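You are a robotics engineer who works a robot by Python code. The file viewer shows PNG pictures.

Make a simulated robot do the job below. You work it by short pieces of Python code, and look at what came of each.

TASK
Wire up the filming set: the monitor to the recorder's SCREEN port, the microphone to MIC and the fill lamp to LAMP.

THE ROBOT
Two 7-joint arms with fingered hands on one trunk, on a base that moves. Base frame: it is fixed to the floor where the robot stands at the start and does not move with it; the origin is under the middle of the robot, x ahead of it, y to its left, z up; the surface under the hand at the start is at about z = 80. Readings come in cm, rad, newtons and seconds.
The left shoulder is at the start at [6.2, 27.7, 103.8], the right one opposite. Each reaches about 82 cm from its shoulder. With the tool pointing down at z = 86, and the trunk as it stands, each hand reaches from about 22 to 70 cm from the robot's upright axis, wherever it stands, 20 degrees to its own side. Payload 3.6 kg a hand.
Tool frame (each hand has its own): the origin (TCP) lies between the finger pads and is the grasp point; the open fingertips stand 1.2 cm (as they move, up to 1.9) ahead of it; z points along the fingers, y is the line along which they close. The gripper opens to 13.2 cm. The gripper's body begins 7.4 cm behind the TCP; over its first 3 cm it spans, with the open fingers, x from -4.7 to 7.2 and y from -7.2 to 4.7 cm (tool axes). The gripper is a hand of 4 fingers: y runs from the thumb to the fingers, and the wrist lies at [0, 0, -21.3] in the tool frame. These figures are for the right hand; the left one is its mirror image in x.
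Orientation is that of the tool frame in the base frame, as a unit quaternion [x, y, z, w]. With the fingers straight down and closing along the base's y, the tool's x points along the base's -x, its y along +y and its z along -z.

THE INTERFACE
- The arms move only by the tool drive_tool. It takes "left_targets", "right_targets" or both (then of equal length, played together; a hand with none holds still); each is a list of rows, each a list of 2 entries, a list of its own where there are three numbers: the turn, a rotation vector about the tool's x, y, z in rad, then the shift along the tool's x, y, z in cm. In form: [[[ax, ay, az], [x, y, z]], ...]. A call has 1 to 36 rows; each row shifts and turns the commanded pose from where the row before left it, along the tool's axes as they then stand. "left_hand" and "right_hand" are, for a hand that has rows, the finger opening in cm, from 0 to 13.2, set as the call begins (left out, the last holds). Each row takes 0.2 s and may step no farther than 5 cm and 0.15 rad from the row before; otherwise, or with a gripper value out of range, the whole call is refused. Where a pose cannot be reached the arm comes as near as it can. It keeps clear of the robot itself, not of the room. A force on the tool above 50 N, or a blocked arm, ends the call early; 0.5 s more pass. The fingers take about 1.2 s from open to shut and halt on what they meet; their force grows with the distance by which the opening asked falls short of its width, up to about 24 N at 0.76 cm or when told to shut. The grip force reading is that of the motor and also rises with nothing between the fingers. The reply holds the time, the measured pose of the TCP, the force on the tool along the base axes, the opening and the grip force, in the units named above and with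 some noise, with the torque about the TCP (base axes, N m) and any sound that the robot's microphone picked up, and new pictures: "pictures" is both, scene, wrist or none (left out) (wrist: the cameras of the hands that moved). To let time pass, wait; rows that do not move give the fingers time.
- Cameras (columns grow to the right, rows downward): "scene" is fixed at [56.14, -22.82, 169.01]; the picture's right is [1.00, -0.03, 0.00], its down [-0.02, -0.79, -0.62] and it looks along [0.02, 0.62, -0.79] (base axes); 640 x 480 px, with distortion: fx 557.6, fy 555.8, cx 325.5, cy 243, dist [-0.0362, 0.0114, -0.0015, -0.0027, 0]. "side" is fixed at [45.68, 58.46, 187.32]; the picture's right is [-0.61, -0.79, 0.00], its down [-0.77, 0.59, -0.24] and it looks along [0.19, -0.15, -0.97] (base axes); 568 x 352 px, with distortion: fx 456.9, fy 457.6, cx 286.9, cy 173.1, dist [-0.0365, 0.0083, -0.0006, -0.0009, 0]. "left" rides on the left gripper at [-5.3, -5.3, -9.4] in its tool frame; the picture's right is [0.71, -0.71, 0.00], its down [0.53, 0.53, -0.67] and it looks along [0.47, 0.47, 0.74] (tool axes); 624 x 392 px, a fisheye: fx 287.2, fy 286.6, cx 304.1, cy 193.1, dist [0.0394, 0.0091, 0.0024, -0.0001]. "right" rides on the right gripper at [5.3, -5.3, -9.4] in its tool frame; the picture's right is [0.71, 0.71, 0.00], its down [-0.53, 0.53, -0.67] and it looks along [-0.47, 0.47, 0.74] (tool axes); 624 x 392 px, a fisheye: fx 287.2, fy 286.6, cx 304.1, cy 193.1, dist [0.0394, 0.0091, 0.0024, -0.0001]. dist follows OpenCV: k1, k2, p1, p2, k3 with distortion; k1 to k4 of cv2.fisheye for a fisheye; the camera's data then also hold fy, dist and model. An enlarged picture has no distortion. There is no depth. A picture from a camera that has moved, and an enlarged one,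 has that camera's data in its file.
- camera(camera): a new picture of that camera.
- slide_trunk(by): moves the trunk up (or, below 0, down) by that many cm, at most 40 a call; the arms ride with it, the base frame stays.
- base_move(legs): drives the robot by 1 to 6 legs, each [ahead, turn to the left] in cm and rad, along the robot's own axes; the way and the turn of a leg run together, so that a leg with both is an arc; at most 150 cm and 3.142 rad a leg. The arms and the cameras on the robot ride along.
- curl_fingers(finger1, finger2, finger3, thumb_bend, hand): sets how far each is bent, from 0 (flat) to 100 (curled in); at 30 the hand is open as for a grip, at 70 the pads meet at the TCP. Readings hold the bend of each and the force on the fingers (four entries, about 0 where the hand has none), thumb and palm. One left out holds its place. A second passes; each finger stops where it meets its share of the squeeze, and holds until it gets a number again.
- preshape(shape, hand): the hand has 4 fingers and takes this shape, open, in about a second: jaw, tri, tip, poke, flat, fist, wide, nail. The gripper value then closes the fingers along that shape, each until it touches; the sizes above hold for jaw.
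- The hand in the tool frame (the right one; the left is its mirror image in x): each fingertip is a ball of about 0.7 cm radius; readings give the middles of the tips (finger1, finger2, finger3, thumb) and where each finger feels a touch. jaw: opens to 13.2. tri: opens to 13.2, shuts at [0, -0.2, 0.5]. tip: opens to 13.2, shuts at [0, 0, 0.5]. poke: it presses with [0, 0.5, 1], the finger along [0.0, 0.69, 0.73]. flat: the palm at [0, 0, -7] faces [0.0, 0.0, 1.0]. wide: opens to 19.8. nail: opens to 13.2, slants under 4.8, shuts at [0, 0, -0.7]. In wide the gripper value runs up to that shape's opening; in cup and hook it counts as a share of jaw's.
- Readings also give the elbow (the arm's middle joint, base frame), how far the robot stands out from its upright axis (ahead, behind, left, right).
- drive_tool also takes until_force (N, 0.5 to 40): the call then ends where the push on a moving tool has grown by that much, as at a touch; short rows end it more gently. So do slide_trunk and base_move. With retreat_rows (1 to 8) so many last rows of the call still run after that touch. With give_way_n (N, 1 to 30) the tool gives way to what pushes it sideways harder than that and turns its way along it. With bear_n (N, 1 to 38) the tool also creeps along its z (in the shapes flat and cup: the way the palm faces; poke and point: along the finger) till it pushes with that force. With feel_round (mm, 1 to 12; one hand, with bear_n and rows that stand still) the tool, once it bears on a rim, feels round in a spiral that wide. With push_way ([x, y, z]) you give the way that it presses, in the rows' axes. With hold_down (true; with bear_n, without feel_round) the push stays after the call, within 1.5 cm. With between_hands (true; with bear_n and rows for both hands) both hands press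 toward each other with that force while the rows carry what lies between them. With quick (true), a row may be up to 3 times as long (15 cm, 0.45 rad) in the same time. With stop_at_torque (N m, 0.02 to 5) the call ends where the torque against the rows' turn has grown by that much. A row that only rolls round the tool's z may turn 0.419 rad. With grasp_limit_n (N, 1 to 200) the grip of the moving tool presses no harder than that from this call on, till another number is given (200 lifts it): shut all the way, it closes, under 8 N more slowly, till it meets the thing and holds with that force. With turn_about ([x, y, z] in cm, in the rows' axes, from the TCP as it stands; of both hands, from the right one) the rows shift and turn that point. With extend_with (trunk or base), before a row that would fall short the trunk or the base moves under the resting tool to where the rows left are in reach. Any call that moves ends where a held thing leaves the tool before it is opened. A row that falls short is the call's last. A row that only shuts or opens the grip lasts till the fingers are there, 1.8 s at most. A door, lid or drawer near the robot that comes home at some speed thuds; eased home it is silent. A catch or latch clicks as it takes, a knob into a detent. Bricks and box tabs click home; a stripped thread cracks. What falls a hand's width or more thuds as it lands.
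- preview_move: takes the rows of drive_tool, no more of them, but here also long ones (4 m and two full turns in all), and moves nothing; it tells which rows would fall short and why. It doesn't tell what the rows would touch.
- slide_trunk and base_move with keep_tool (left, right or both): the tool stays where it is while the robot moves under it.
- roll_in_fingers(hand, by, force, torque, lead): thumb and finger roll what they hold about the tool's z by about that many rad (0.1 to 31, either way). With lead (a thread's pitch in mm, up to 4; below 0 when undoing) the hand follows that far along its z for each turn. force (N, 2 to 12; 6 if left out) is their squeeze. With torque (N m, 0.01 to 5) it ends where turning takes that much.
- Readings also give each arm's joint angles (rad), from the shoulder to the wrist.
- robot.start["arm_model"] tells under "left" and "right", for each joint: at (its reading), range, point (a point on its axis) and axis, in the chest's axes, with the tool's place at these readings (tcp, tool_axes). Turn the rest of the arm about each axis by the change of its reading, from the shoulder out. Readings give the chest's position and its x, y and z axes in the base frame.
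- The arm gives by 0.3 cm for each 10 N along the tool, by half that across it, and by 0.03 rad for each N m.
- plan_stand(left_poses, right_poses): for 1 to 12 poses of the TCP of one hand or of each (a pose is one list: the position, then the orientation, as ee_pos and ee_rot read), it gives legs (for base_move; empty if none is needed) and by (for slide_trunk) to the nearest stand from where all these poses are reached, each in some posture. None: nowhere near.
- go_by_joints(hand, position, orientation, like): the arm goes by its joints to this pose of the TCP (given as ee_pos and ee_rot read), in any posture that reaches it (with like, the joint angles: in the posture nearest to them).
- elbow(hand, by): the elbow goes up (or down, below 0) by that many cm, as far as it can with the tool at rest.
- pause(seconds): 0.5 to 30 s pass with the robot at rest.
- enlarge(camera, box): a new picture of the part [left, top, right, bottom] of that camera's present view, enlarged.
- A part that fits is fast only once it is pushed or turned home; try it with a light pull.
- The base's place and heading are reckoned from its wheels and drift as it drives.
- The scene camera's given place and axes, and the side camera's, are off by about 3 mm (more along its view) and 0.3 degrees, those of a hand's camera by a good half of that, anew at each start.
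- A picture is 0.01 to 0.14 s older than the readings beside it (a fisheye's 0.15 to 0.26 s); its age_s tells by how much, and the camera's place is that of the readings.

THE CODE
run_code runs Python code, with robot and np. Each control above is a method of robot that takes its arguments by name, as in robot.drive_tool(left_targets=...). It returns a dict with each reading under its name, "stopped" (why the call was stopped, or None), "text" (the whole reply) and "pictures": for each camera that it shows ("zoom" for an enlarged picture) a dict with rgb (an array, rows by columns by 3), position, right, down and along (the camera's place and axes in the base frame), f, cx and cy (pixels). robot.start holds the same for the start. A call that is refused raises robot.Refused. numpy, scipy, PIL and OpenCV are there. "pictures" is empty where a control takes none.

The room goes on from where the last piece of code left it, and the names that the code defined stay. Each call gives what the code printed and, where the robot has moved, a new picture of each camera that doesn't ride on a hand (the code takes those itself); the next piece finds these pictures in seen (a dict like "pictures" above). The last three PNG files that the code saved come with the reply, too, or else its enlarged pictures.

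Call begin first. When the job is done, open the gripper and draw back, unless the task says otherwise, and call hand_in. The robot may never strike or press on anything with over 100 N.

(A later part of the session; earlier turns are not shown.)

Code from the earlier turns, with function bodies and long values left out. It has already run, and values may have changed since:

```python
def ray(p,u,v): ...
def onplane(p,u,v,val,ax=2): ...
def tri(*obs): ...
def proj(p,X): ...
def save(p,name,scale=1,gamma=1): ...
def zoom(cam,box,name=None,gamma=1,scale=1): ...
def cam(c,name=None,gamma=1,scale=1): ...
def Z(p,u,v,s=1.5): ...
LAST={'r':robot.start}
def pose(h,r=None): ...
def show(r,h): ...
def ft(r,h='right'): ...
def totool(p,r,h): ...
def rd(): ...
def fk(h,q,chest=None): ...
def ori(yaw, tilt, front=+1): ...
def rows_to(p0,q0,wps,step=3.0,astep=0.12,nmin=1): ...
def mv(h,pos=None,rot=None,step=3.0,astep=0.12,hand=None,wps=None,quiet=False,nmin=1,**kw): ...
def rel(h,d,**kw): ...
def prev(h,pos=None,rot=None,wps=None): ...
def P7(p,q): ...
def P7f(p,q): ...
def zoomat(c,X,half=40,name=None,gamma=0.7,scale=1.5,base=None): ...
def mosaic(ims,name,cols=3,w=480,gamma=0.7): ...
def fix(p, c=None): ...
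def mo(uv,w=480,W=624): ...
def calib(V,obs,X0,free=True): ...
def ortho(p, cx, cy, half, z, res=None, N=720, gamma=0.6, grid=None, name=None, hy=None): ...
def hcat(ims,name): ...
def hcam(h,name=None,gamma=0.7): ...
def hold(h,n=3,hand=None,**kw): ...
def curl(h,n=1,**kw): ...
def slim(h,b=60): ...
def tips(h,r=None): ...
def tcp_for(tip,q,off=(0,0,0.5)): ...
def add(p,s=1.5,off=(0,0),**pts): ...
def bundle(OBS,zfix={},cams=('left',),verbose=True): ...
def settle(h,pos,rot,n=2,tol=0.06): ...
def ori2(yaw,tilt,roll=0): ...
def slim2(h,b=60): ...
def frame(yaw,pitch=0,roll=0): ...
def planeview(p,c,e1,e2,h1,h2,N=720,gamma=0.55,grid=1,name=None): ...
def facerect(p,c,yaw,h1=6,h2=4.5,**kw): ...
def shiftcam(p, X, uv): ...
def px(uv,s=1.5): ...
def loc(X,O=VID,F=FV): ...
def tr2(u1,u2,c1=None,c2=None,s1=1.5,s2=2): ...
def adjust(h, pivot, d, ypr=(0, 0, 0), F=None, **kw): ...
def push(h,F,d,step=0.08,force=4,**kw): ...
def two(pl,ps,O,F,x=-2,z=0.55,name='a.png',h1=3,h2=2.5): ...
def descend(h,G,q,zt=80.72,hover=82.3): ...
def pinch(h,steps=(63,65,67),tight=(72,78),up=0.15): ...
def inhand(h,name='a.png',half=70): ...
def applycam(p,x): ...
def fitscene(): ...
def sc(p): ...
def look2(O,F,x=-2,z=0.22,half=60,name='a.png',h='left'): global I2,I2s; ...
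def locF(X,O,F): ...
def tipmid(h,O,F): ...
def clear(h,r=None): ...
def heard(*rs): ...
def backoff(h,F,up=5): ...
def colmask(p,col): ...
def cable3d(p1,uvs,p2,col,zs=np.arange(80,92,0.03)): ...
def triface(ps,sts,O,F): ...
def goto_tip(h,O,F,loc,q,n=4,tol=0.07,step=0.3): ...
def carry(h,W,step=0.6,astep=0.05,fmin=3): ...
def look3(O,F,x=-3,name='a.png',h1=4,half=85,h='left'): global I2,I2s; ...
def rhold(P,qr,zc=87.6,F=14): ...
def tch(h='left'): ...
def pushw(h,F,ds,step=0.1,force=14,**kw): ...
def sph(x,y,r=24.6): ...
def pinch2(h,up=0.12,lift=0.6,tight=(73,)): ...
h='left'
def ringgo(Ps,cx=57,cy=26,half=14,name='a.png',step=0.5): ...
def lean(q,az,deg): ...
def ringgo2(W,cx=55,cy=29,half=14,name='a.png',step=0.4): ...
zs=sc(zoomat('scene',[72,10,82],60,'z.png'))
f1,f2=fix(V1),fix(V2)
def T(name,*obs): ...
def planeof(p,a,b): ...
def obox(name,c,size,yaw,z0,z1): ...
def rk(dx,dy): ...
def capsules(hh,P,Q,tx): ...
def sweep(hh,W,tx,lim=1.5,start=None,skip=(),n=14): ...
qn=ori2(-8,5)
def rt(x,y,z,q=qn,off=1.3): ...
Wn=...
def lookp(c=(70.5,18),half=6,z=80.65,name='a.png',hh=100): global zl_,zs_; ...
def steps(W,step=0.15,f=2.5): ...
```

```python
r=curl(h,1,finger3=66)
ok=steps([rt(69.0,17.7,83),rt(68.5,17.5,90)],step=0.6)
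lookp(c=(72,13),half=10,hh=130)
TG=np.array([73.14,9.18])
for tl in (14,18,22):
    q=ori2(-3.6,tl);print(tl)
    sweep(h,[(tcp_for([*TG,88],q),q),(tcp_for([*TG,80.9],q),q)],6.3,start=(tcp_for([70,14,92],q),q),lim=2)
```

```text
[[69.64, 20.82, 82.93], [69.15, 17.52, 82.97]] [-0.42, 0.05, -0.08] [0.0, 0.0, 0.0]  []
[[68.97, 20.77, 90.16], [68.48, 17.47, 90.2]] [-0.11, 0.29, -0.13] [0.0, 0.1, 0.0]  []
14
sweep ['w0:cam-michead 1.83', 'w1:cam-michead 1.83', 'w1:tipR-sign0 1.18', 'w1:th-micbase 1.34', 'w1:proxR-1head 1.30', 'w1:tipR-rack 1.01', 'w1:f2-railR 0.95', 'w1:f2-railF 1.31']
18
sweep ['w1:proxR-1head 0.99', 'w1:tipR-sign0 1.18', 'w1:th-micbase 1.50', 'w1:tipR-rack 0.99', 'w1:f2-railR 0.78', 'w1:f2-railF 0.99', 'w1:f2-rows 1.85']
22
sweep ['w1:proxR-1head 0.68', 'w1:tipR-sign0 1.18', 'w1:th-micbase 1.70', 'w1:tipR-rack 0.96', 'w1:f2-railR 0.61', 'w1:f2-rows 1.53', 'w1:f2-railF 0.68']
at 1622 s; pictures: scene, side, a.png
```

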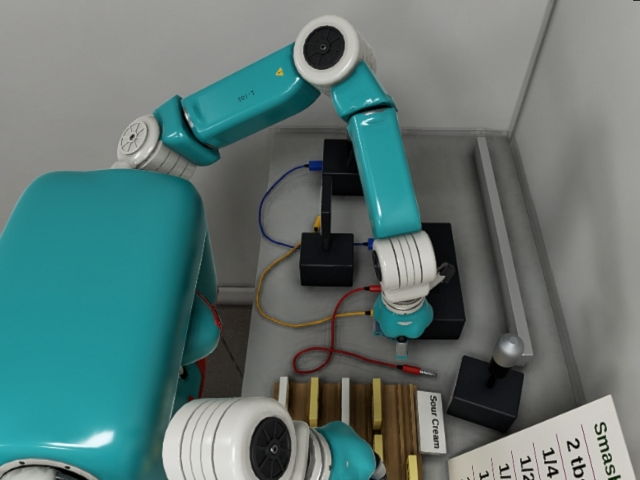

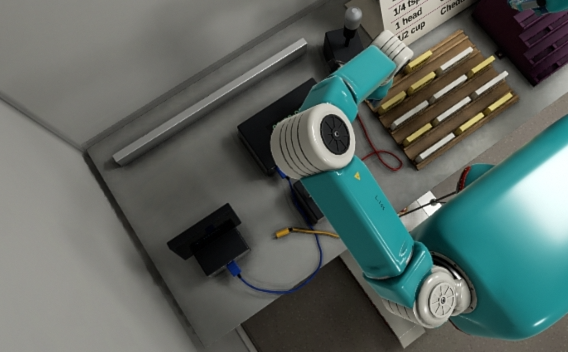

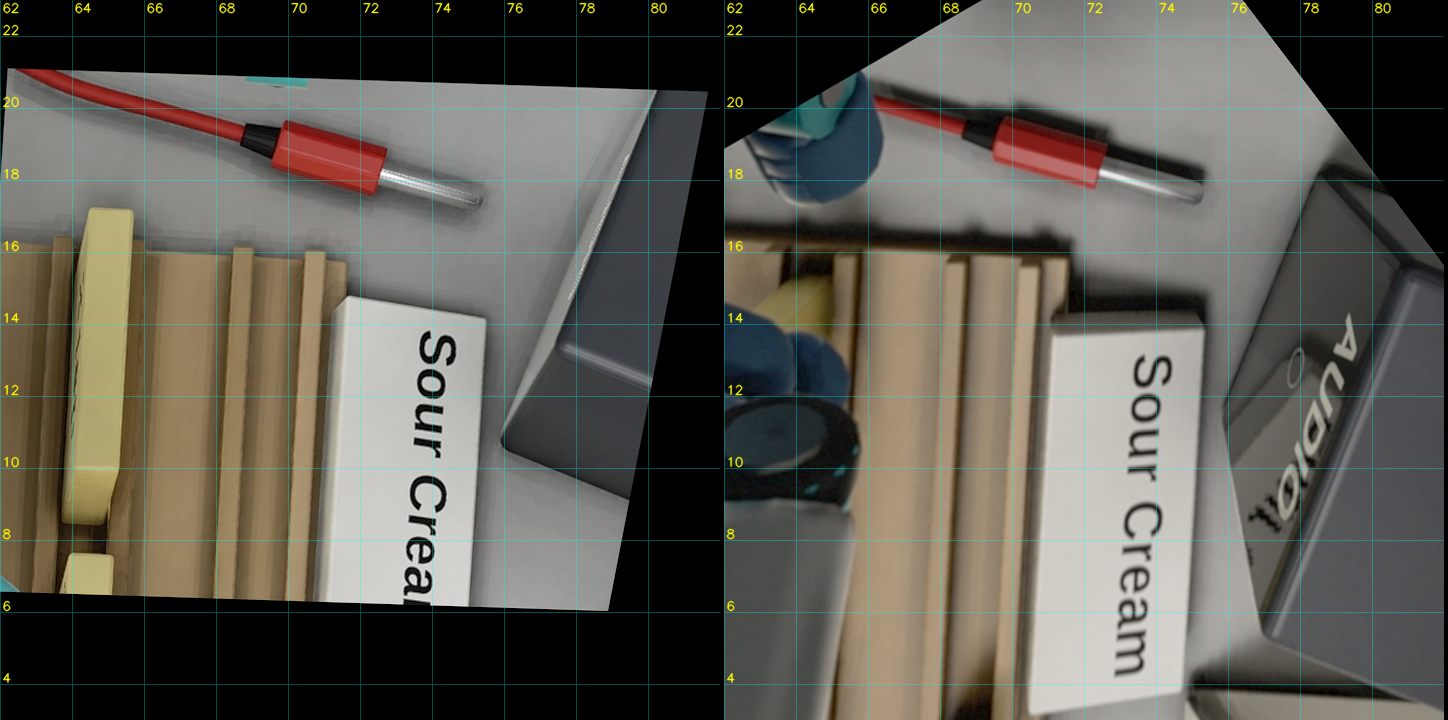

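```python
qt=ori2(-3.6,13)
r=mv(h,tcp_for([71,14,92],qt),qt,step=1,astep=0.06,until_force=3,quiet=True)
curl(h,2,finger1=35,finger3=35);ft(LAST['r'],h)
Wt=[(tcp_for([*TG,88.5],qt),qt),(tcp_for([*TG,83.2],qt),qt)]
prev(h,wps=Wt+[(tcp_for([*TG,80.9],qt),qt)])
ok=steps(Wt[:1],step=0.8);clear(h)
ok=steps(Wt[1:],step=0.4,f=2);clear(h)
settle(h,*Wt[1]);print(tips(h))
lookp(c=(73,9.5),half=9,z=81,hh=150)
```

```text
fingers [[-6.48, 0.02, 0.54], [-0.03, -0.55, -2.25], [6.35, 0.03, 0.6], [-0.01, 2.44, -3.77]] [35.0, 87.0, 35.0, 100.0] 6.62 [0.0, 0.0, 0.1, 0.1, 0.0, 0.1] 0.1
every row is in reach
left fingertips at the last pose, as now bent (base frame): [[73.6, 15.5, 81.1], [73.1, 9.1, 83.9], [72.8, 2.7, 81.1], [69.9, 9.3, 84.8]]
[[73.52, 15.52, 88.69], [72.7, 2.71, 88.67]] [0.01, 0.56, -0.03] [0.0, 0.0, 0.0]  []
   clear ['fore-sign:5.3', 'wrist-sign:3.7', 'hand-mic:4.6', 'hand-sign:2.6', 'cam-mic:1.8']
[[73.65, 15.71, 83.04], [72.81, 2.91, 82.98]] [-0.2, 0.02, 0.31] [0.1, 0.0, 0.0]  []
   clear ['fore-sign:5.4', 'wrist-sign:3.8', 'hand-mic:4.5', 'hand-sign:2.8', 'cam-mic:1.7']
t=1637.2 left pos [72.96  9.2  83.64] z [ 0.22  -0.008 -0.975] y [-0.973  0.063 -0.221] F [0.4, 0.0, 0.6] w 6.62 g 0.1 elb [60.18, 33.21, 118.92] stop None
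[[73.47  15.664 83.146]
 [73.001  9.214 85.956]
 [72.661  2.86  83.012]
 [69.755  9.396 86.779]]
at 1637 s; pictures: scene, side, a.png
```

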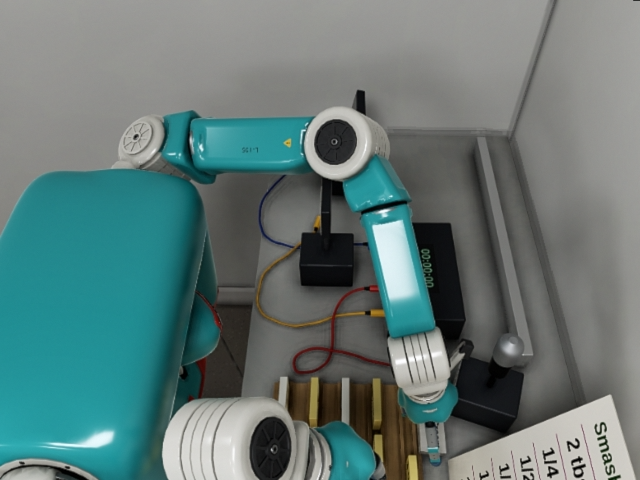

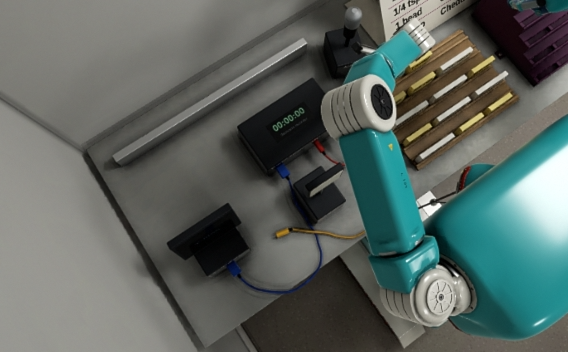

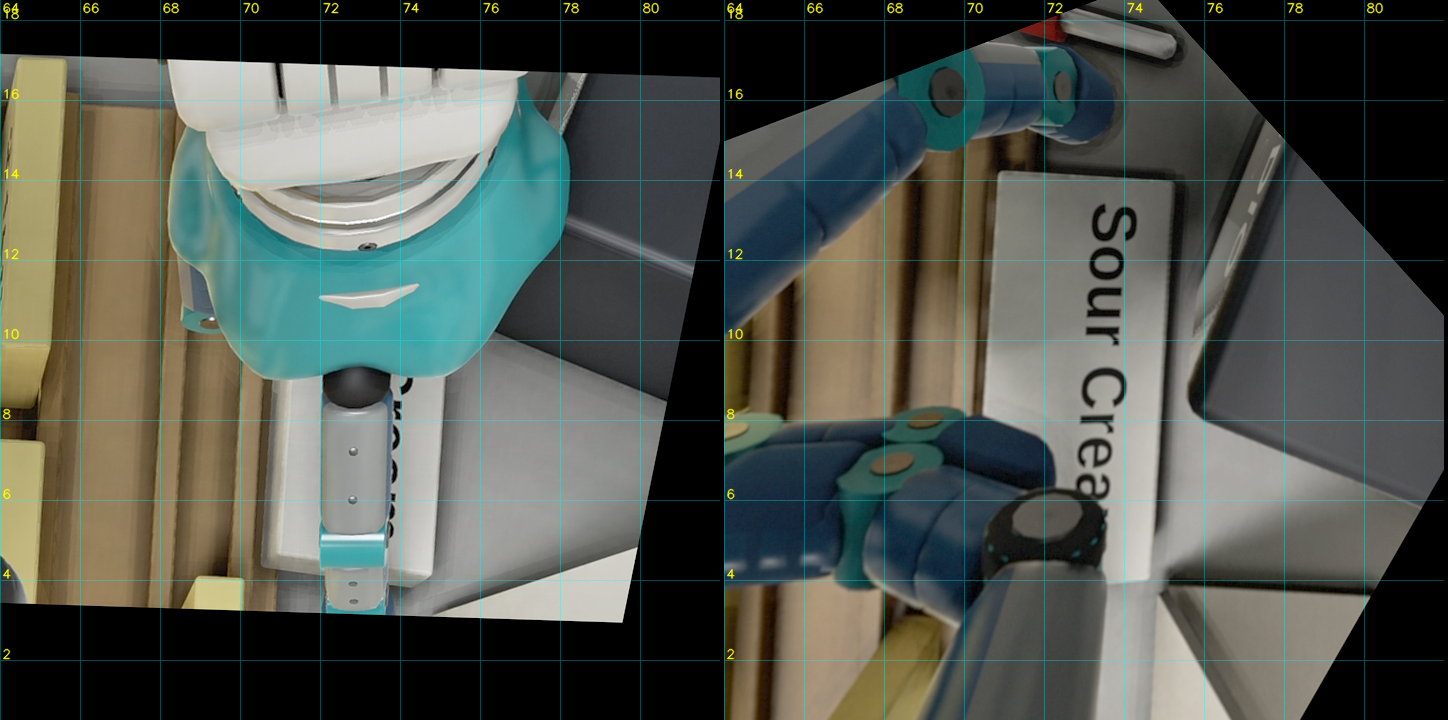

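```python
ok=steps([(tcp_for([TG[0]+0.05,TG[1]-0.05,81.8],qt),qt),(tcp_for([TG[0]+0.05,TG[1]-0.05,80.92],qt),qt)],step=0.15,f=2)
hold(h,1,grasp_limit_n=10)
for b in (38,39.5,41,42,43):
    r=curl(h,1,finger1=b,finger3=b);print(b,r[h+'_fingertips'][0],r[h+'_fingertips'][2],r[h+'_finger forces'][:3],r[h+'_contact_force'],tch(h))
    if min(r[h+'_finger forces'][0],r[h+'_finger forces'][2])>3.5: break
rd();print(tips(h)[[0,2]])
lookp(c=(73,9.5),half=9,z=81,hh=150)
```

```text
[[73.59, 15.5, 81.71], [72.79, 2.69, 81.71]] [0.3, 0.0, -0.12] [0.0, 0.1, 0.1]  []
[[73.7, 15.61, 80.98], [72.89, 2.81, 80.84]] [0.0, 0.19, 0.28] [0.0, 0.1, 0.0]  []
38 [-6.04, -0.06, 0.55] [5.92, 0.0, 0.63] [0.0, 0.0, 0.0] [0.5, 0.0, -0.9] []
39.5 [-5.78, 0.02, 0.61] [5.81, 0.06, 0.52] [0.0, 0.0, 0.1] [1.1, 0.6, 0.0] []
41 [-5.48, 0.0, 0.5] [5.48, -0.02, 0.57] [2.4, 0.1, 2.3] [0.3, -0.1, -0.7] ['left_touch: [[-5.03, 0.01, 0.53], -, [4.97, 0.01, 0.54], -]']
42 [-5.62, 0.01, 0.44] [5.45, -0.01, 0.46] [2.7, 0.0, 2.7] [-0.8, 0.0, -0.2] ['left_touch: [[-5.13, -0.03, 0.46], -, [4.96, -0.01, 0.5], -]']
43 [-5.36, -0.02, 0.61] [5.53, 0.0, 0.52] [3.3, 0.1, 3.4] [-0.4, 0.4, 0.3] ['left_touch: [[-5.02, 0.01, 0.6], -, [5.0, 0.04, 0.5], -]']
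[[73.697 14.493 80.892]
 [72.967  3.627 80.911]]
at 1648 s; pictures: scene, side, a.png
```

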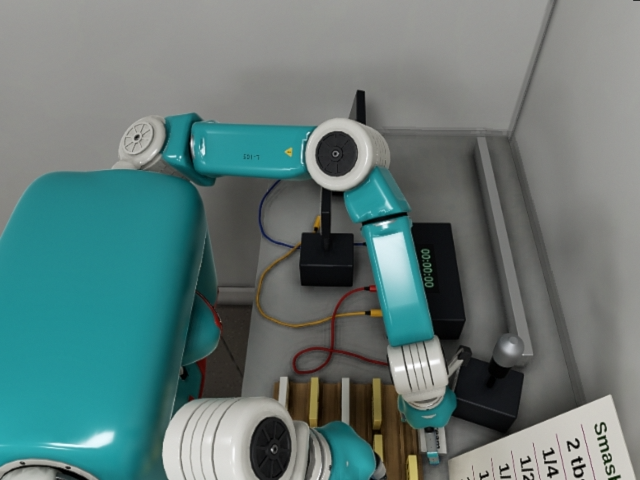

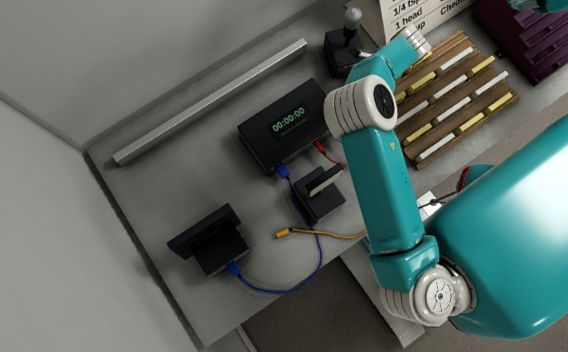

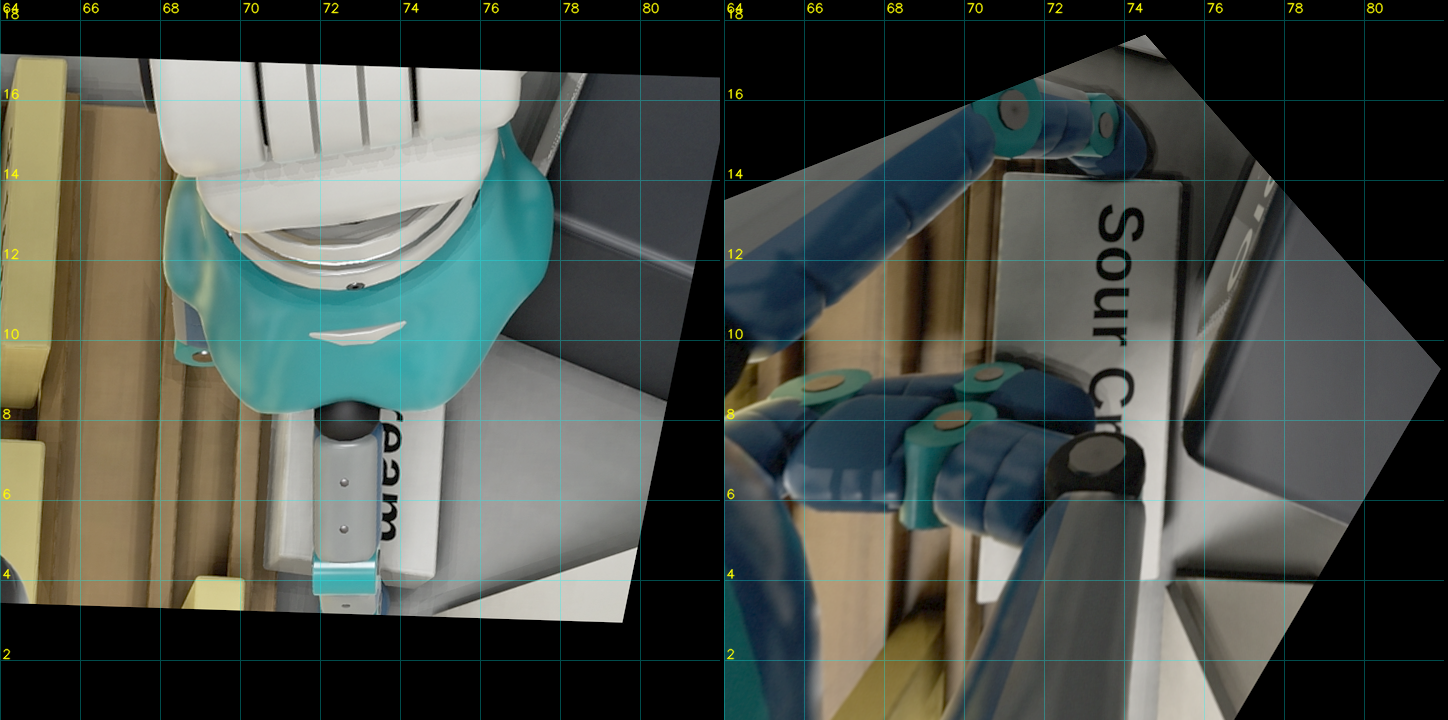

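```python
r=curl(h,1,finger1=48,finger3=48);print(r[h+'_finger forces'][:3],tch(h))
ok=steps([(tcp_for([TG[0]+0.1,TG[1],82.0],qt),qt)],step=0.2,f=3);print(tch(h))
if ok: ok=steps([(tcp_for([TG[0]+0.1,TG[1],89.5],qt),qt)],step=0.5,f=3);print(tch(h))
z=zoomat('scene',[73,10,88],70,'z.png')
for psi in (-90,-100):
    TC=[73.5,35]
    prev(h,wps=[(tcp_for([71,20,94],ori2(-30,15)),ori2(-30,15)),(tcp_for([*TC,92],ori2(psi,24.7)),ori2(psi,24.7)),(tcp_for([*TC,87.4],ori2(psi,24.7)),ori2(psi,24.7)),(tcp_for([*TC,90],ori2(psi,-45)),ori2(psi,-45)),(tcp_for([*TC,87.4],ori2(psi,-45)),ori2(psi,-45)),(tcp_for([*TC,90],ori2(psi,45)),ori2(psi,45))])
print({k:(v['range'] if isinstance(v,dict) else v) for k,v in enumerate(robot.start['arm_model']['left']['joints'])} if 'joints' in robot.start['arm_model']['left'] else robot.start['arm_model']['left'])
```

```text
[3.4, 0.1, 3.5] ['left_touch: [[-4.95, -0.03, 0.53], -, [4.97, -0.01, 0.49], -]']
[[73.48, 14.63, 81.97], [72.78, 3.76, 82.1]] [-0.08, -0.21, -0.28] [3.5, 0.0, 3.4]  []
['left_touch: [[-4.97, 0.01, 0.48], -, [5.0, -0.09, 0.5], -]']
[[73.86, 14.39, 89.3], [73.16, 3.52, 89.43]] [0.09, -0.02, -0.46] [3.4, 0.0, 3.6]  []
['left_touch: [[-4.98, -0.02, 0.52], -, [5.06, -0.01, 0.55], -]']
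every row is in reach
left fingertips at the last pose, as now bent (base frame): [[78.9, 35.0, 90.1], [73.4, 36.6, 92.4], [67.9, 35.0, 90.2], [73.4, 39.8, 91.5]]
every row is in reach
left fingertips at the last pose, as now bent (base frame): [[78.8, 34.1, 90.1], [73.7, 36.6, 92.4], [68.0, 36.0, 90.2], [74.3, 39.8, 91.5]]
{'at': [1.49348, 1.68721, -0.68452, 2.00486, -1.0081, 2.01149, -0.70127], 'range': [[-1.15192, 2.96706], [-0.40143, 2.56563], [-2.56563, 2.56563], [0.03491, 2.51327], [-2.86234, 2.86234], [-2.00713, 2.00713], [-3.00197, 3.00197]], 'point': [[1.9, 21.45, 0.14], [3.9, 27.71, 1.92], [5.6, 36.54, 4.51], [11.56, 56.2, 12.49], [17.85, 51.92, 18.46], [28.42, 38.39, 27.87], [28.94, 38.39, 22.4]], 'axis': [[0.0003, -0.9553, -0.2956], [0.0765, -0.2947, 0.9525], [-0.1819, -0.9434, -0.2773], [0.7111, 0.0686, -0.6998], [-0.5397, 0.6911, -0.4807], [0.7605, 0.6451, 0.0736], [-0.0963, -0.0001, 0.9954]], 'slides': [False, False, False, False, False, False, False], 'tcp': [30.46, 38.39, 6.68], 'tool_axes': [[-0.9954, 0.0, -0.0963], [0.0, 1.0, 0.0001], [0.0963, 0.0001, -0.9954]]}
at 1656 s; pictures: scene, side, z.png
```

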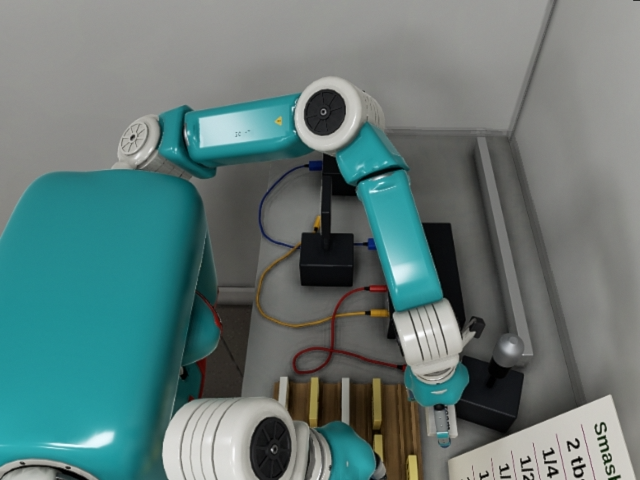

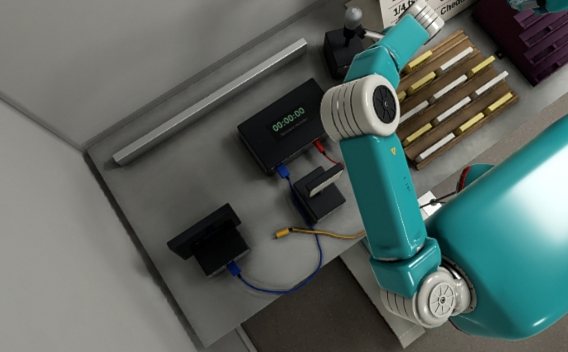

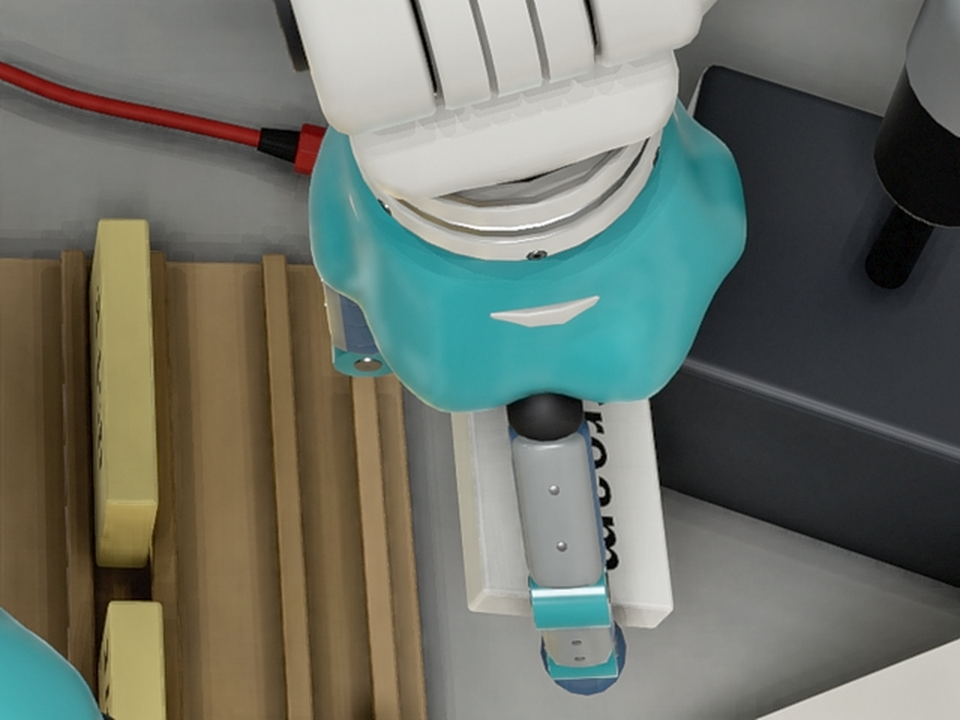

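```python
TC=[73.8,34.5];ql=ori2(-90,24.7)
Wc=[(tcp_for([70.5,12,92],qt),qt),(tcp_for([70,22,93],ori2(-20,15)),ori2(-20,15)),(tcp_for([72,30,92.5],ori2(-60,20)),ori2(-60,20)),(tcp_for([*TC,90.5],ql),ql)]
sweep(h,Wc,5.5,lim=3)
ok=carry(h,Wc,step=0.6,astep=0.05,fmin=2);print(tch(h))
z=zoomat('scene',[74,34,89],70,'z.png')
```

```text
sweep ['w0:cam-michead 1.32', 'w3:tipL-recorder 2.92']
[70.3 12.1 92.6] [3.4, 0.0, 3.4] [-5.36, -0.02, 0.61] [0.3, -0.31, -0.45] []
   clear ['cam-mic:4.9']
[70.  22.  93.6] [3.5, 0.1, 3.4] [-5.36, -0.02, 0.61] [0.09, 0.11, -0.47] []
   clear []
[71.9 30.1 92.9] [3.5, 0.0, 3.5] [-5.36, -0.02, 0.61] [0.31, -0.77, -0.43] []
   clear []
[73.8 34.6 90.9] [3.3, 0.0, 3.4] [-5.36, -0.02, 0.61] [0.41, -0.33, -0.53] []
   clear []
['left_touch: [[-5.02, 0.07, 0.52], -, [4.94, 0.0, 0.49], -]']
at 1671 s; pictures: scene, side, z.png
```

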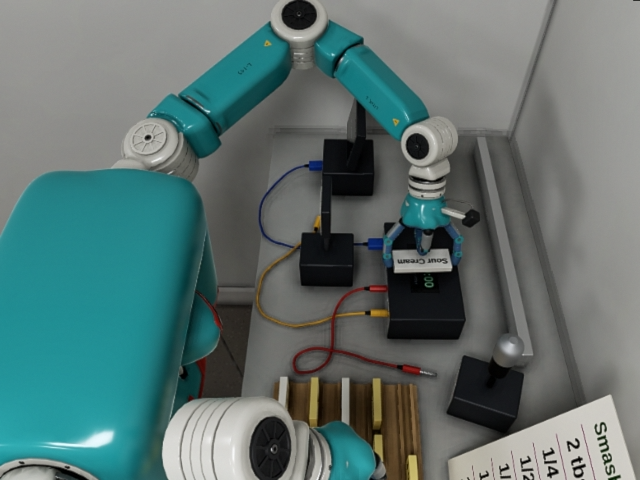

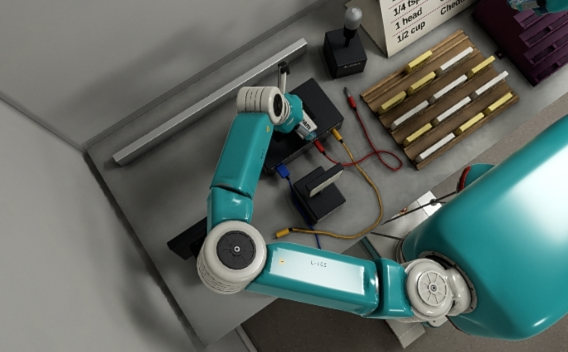

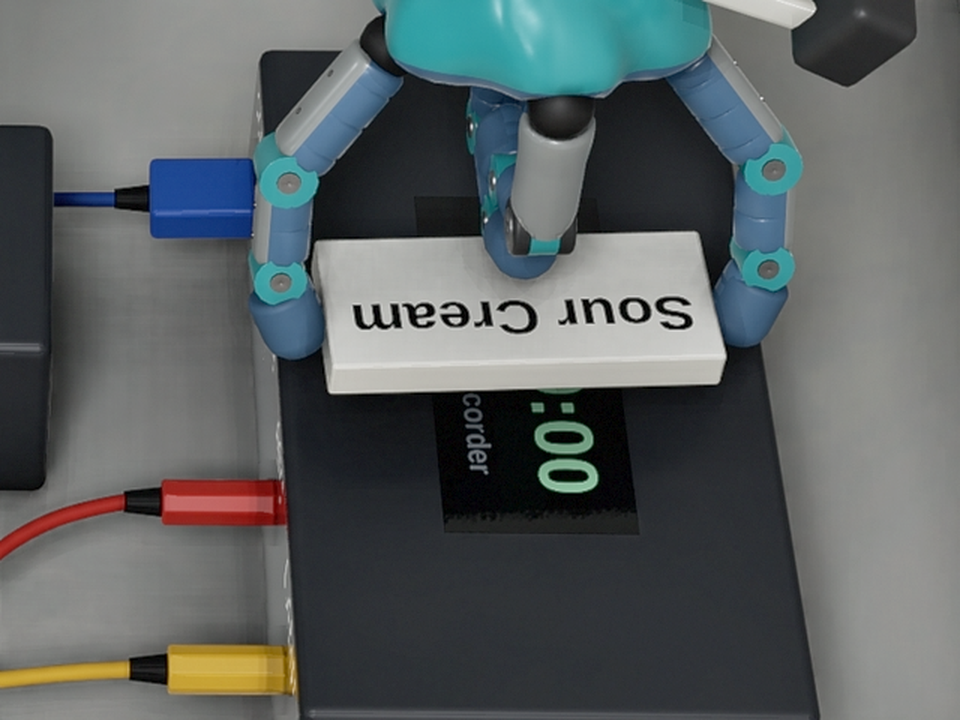

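```python
ok=steps([(tcp_for([*TC,88.3],ql),ql)],step=0.3,f=2)
ok=steps([(tcp_for([*TC,87.1],ql),ql)],step=0.08,f=1.5)
show(LAST['r'],h)
r=curl(h,1,finger1=39,finger3=39);print(heard(r));r=curl(h,1,finger1=35,finger3=35);print(heard(r))
ok=steps([(tcp_for([*TC,91],ql),ql)],step=0.4,f=2)
zs=sc(zoomat('scene',[74,34,88],60));zl=zoomat(h,[*TC,87.9],150)
hcat([ortho(zs,74,34.5,8,87.88),ortho(zl,74,34.5,8,87.88)],'a.png')
```

```text
[[79.17, 34.42, 88.21], [68.28, 34.47, 88.27]] [0.13, 0.25, 0.03] [3.4, 0.0, 3.4]  []
t=1676.1 left pos [73.68 34.72 88.19] z [ 0.002 -0.414 -0.91 ] y [ 0.     0.91  -0.414] F [-0.2, 0.1, 0.0] w 5.86 g 3.3 elb [54.46, 62.82, 116.81] stop stopped in row 8 (left hand): the force on the tool changed by as much as was asked; the commanded pose now lies on the row's line, as far along as the tool got
[[79.05, 34.45, 87.65], [68.16, 34.5, 87.71]] [-0.44, -0.02, 0.21] [3.6, 0.0, 3.4] stopped in row 8 (left hand): the force on the too []
t=1676.7 left pos [73.69 34.72 88.19] z [ 0.002 -0.414 -0.91 ] y [ 0.     0.91  -0.414] F [-0.6, -0.4, -0.6] w 5.88 g 3.8 elb [54.46, 62.82, 116.81] stop None
[]
[]
[[80.36, 34.66, 91.19], [67.46, 34.63, 91.14]] [0.27, 0.09, 0.49] [0.0, 0.0, 0.0]  []
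at 1682 s; pictures: scene, side, a.png
```

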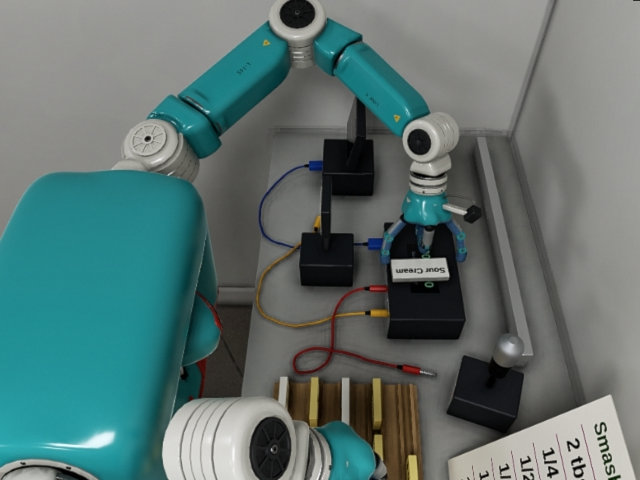

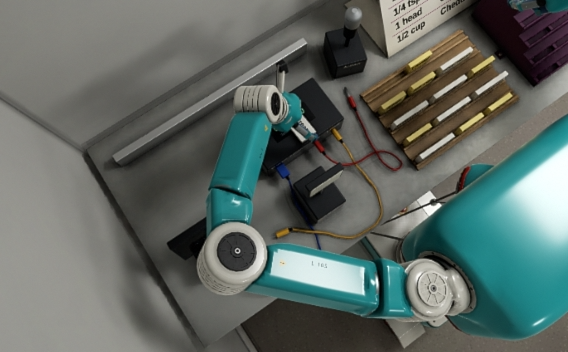

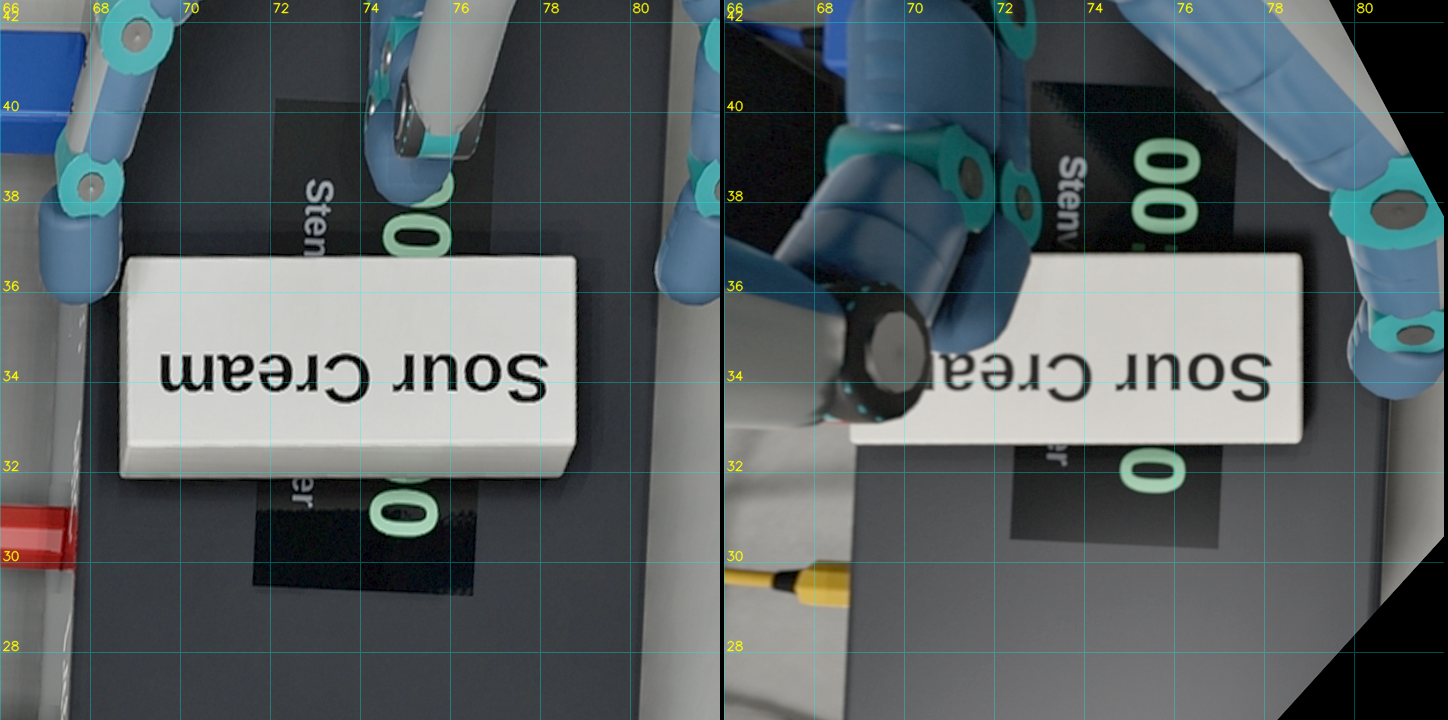

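```python
q1=ori2(-90,-44);TH=[73.8,33.95]
W2=[(tcp_for([73.8,34.2,92],ori2(-90,-10)),ori2(-90,-10)),(tcp_for([*TH,91],q1),q1),(tcp_for([*TH,88.8],q1),q1),(tcp_for([*TH,87.5],q1),q1)]
sweep(h,W2,6.4,lim=3)
for w in W2[:3]:
    r=mv(h,*w,step=0.6,astep=0.06,until_force=3,quiet=True);clear(h)
    if r['stopped']: break
settle(h,*W2[2]);print(tips(h))
z=zoomat('side',[74,33,89],50,'z.png');zl=zoomat(h,[*TH,87.9],150,'zl.png')
```

```text
sweep ['w2:tipL-recorder 1.22', 'w2:wrist-michead 2.69', 'w3:tipL-recorder -0.08', 'w3:wrist-michead 2.31', 'w3:tipR-rplug 2.02']
   clear []
   clear ['fore-mic:5.4', 'wrist-mic:3.8', 'hand-mic:4.8']
   clear ['fore-mic:4.0', 'wrist-mic:2.4', 'hand-mic:3.5']
t=1690.0 left pos [73.84 33.6  89.17] z [ 0.004  0.694 -0.72 ] y [0.    0.72  0.694] F [-0.5, 0.9, 0.1] w 6.59 g 0.2 elb [60.69, 39.75, 119.77] stop None
[[80.312 33.898 88.9  ]
 [73.851 31.932 90.382]
 [67.412 33.998 88.833]
 [73.794 32.663 93.6  ]]
at 1690 s; pictures: scene, side, z.png, zl.png
```

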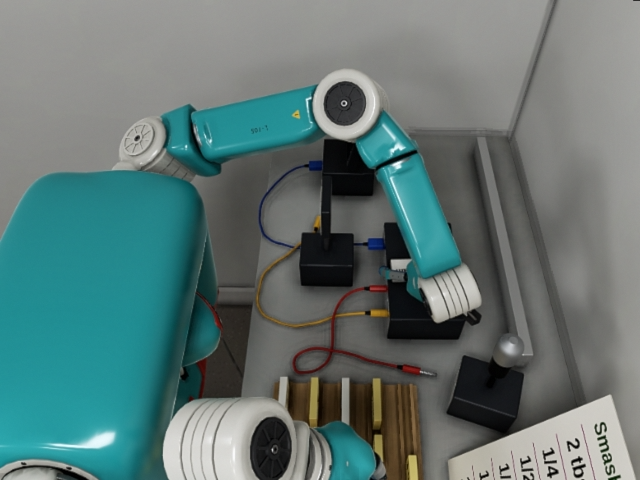

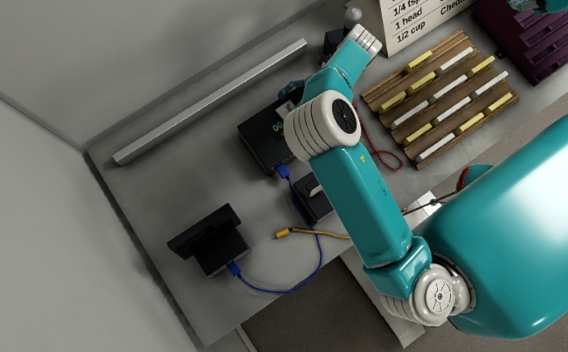

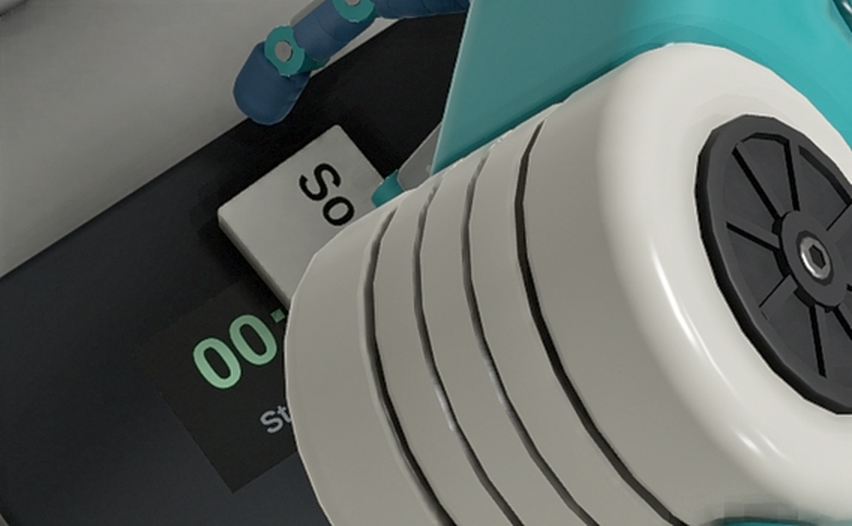

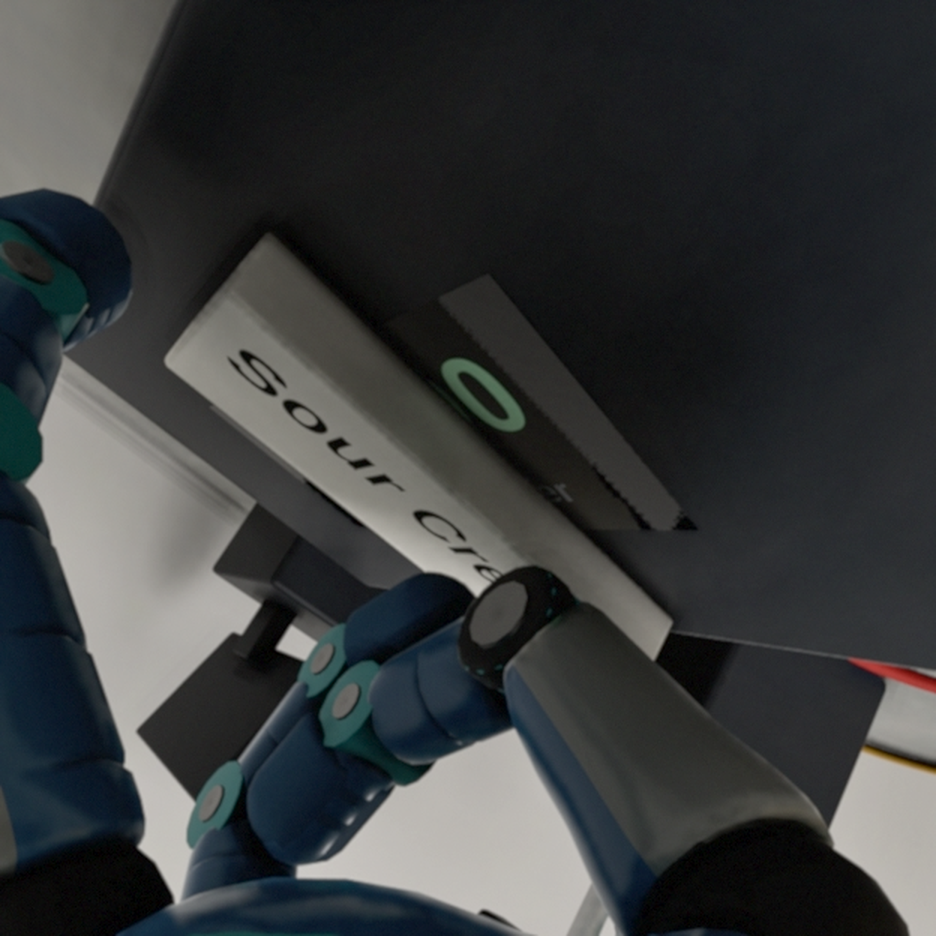

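```python
r=curl(h,1,finger1=37,finger3=37)
ok=steps([(tcp_for([*TH,87.42],q1),q1)],step=0.08,f=2);print(LAST['r']['left_finger forces'],tch(h))
if not ok or LAST['r']['left_mean force'][2]>1.2:
    r=rel(h,[0,0,0.06],nmin=2,quiet=True)
hold(h,1,grasp_limit_n=12)
for b in (39.5,41,43,46):
    r=curl(h,1,finger1=b,finger3=b);print(b,r[h+'_fingertips'][0],r[h+'_fingertips'][2],r[h+'_finger forces'],r[h+'_contact_force'],tch(h))
rd();print(tips(h)[[0,2]])
zl=zoomat(h,[*TH,87.9],150,'zl.png')
```

```text
t=1694.8 left pos [73.63 33.65 88.11] z [-0.001  0.694 -0.72 ] y [-0.008  0.72   0.694] F [0.3, 0.3, 2.7] w 6.39 g 1.0 elb [61.14, 39.88, 119.47] stop stopped in row 16 (left hand): the force on the tool changed by as much as was asked; the commanded pose now lies on the row's line, as far along as the tool got
[[79.77, 33.99, 87.7], [67.52, 33.92, 87.72]] [-0.22, 0.08, 2.21] [2.4, 0.1, 0.0] stopped in row 16 (left hand): the force on the to []
[2.4, 0.1, 0.0, 0.1, 0.0, 0.0] ['left_touch: [[-6.48, -0.38, 1.14], -, -, -]']
39.5 [-5.71, -0.04, 0.59] [5.83, -0.08, 0.54] [1.6, 0.0, 0.1, 0.1, 0.0, 0.1] [1.5, -0.2, 0.3] ['left_touch: [[-6.12, -0.48, 1.28], -, -, -]']
41 [-5.64, 0.0, 0.46] [5.51, 0.05, 0.45] [2.8, 0.0, 3.5, 0.1, 0.1, 0.1] [-1.6, -0.6, 1.7] ['left_touch: [[-5.52, -0.28, 0.91], -, [5.57, -0.31, 1.0], -]']
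43 [-5.4, -0.09, 0.5] [5.62, 0.04, 0.53] [4.1, 0.0, 3.7, 0.0, 0.0, 0.0] [0.6, -0.9, 0.8] ['left_touch: [[-5.07, -0.07, 0.68], -, [5.27, -0.14, 0.69], -]']
46 [-5.4, -0.09, 0.5] [5.62, 0.04, 0.53] [4.2, 0.1, 3.5, 0.0, 0.0, 0.0] [0.1, -0.4, 1.7] ['left_touch: [[-5.09, -0.18, 0.74], -, [5.24, -0.08, 0.72], -]']
[[79.058 33.967 87.834]
 [68.037 33.991 87.89 ]]
at 1702 s; pictures: scene, side, zl.png
```

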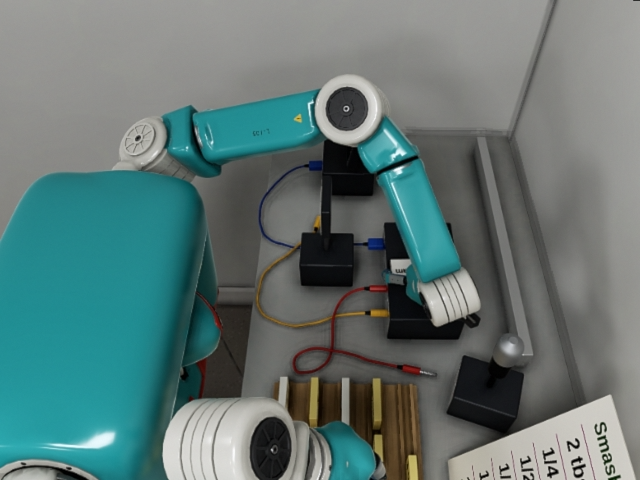

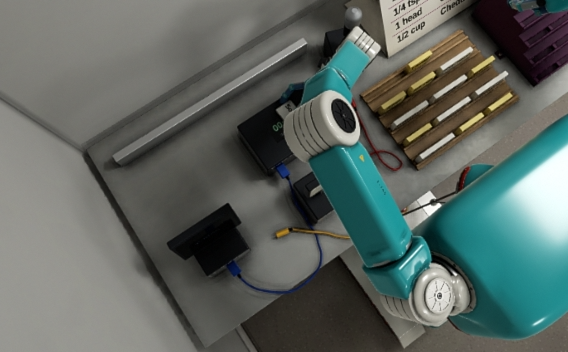

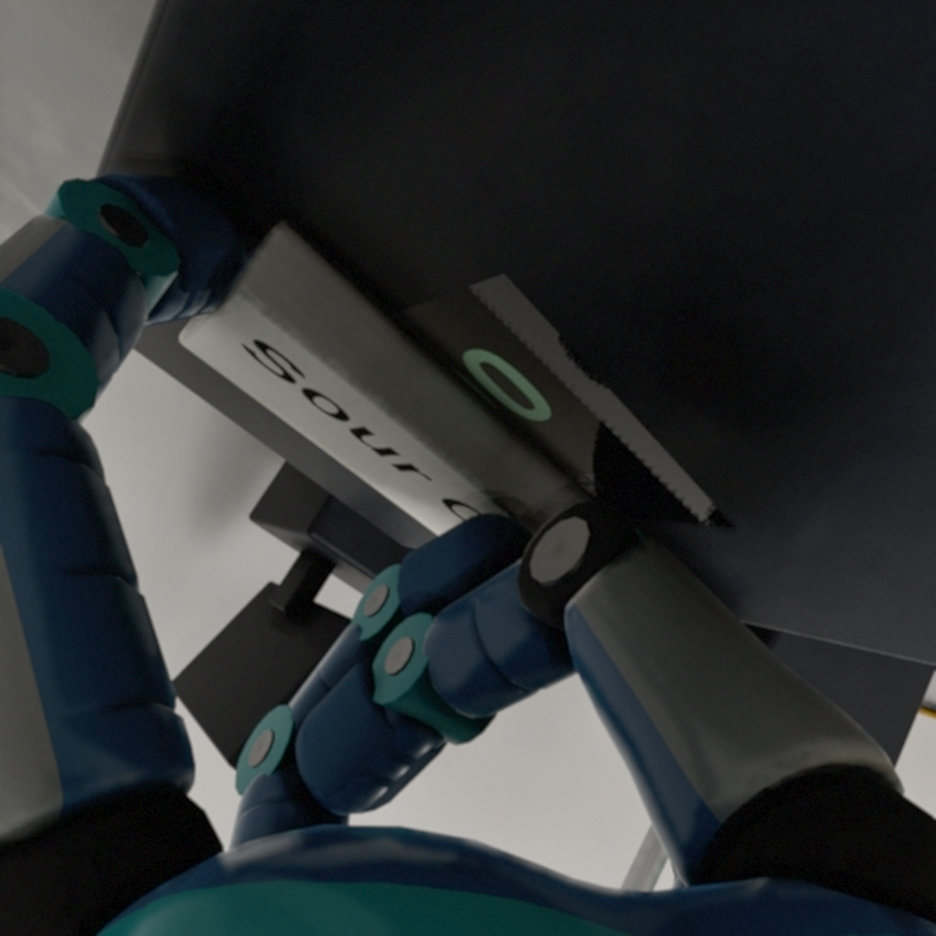

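```python
for dz in (0.3,0.4):
    r=rel(h,[0,0,dz],step=0.1,quiet=True);r2=rd();print(np.round(tips(h)[[0,2]],2).tolist(),r2[h+'_finger forces'],r2[h+'_mean force'],tch(h),r['stopped'],heard(r,r2))
zl=zoomat(h,[*TH,88.4],150,'zl.png')
```

```text
[[79.1, 33.94, 87.88], [68.06, 34.04, 87.81]] [3.7, 0.1, 3.7, 0.0, 0.0, 0.1] [0.18, 0.29, -0.3] ['left_touch: [[-4.95, -0.01, 0.45], -, [5.07, 0.05, 0.66], -]'] None []
[[79.17, 33.88, 88.3], [68.13, 33.98, 88.22]] [3.7, 0.0, 3.7, 0.0, 0.0, 0.0] [0.05, 0.12, -0.45] ['left_touch: [[-4.83, 0.03, 0.49], -, [5.1, -0.02, 0.57], -]'] None []
at 1705 s; pictures: scene, side, zl.png
```

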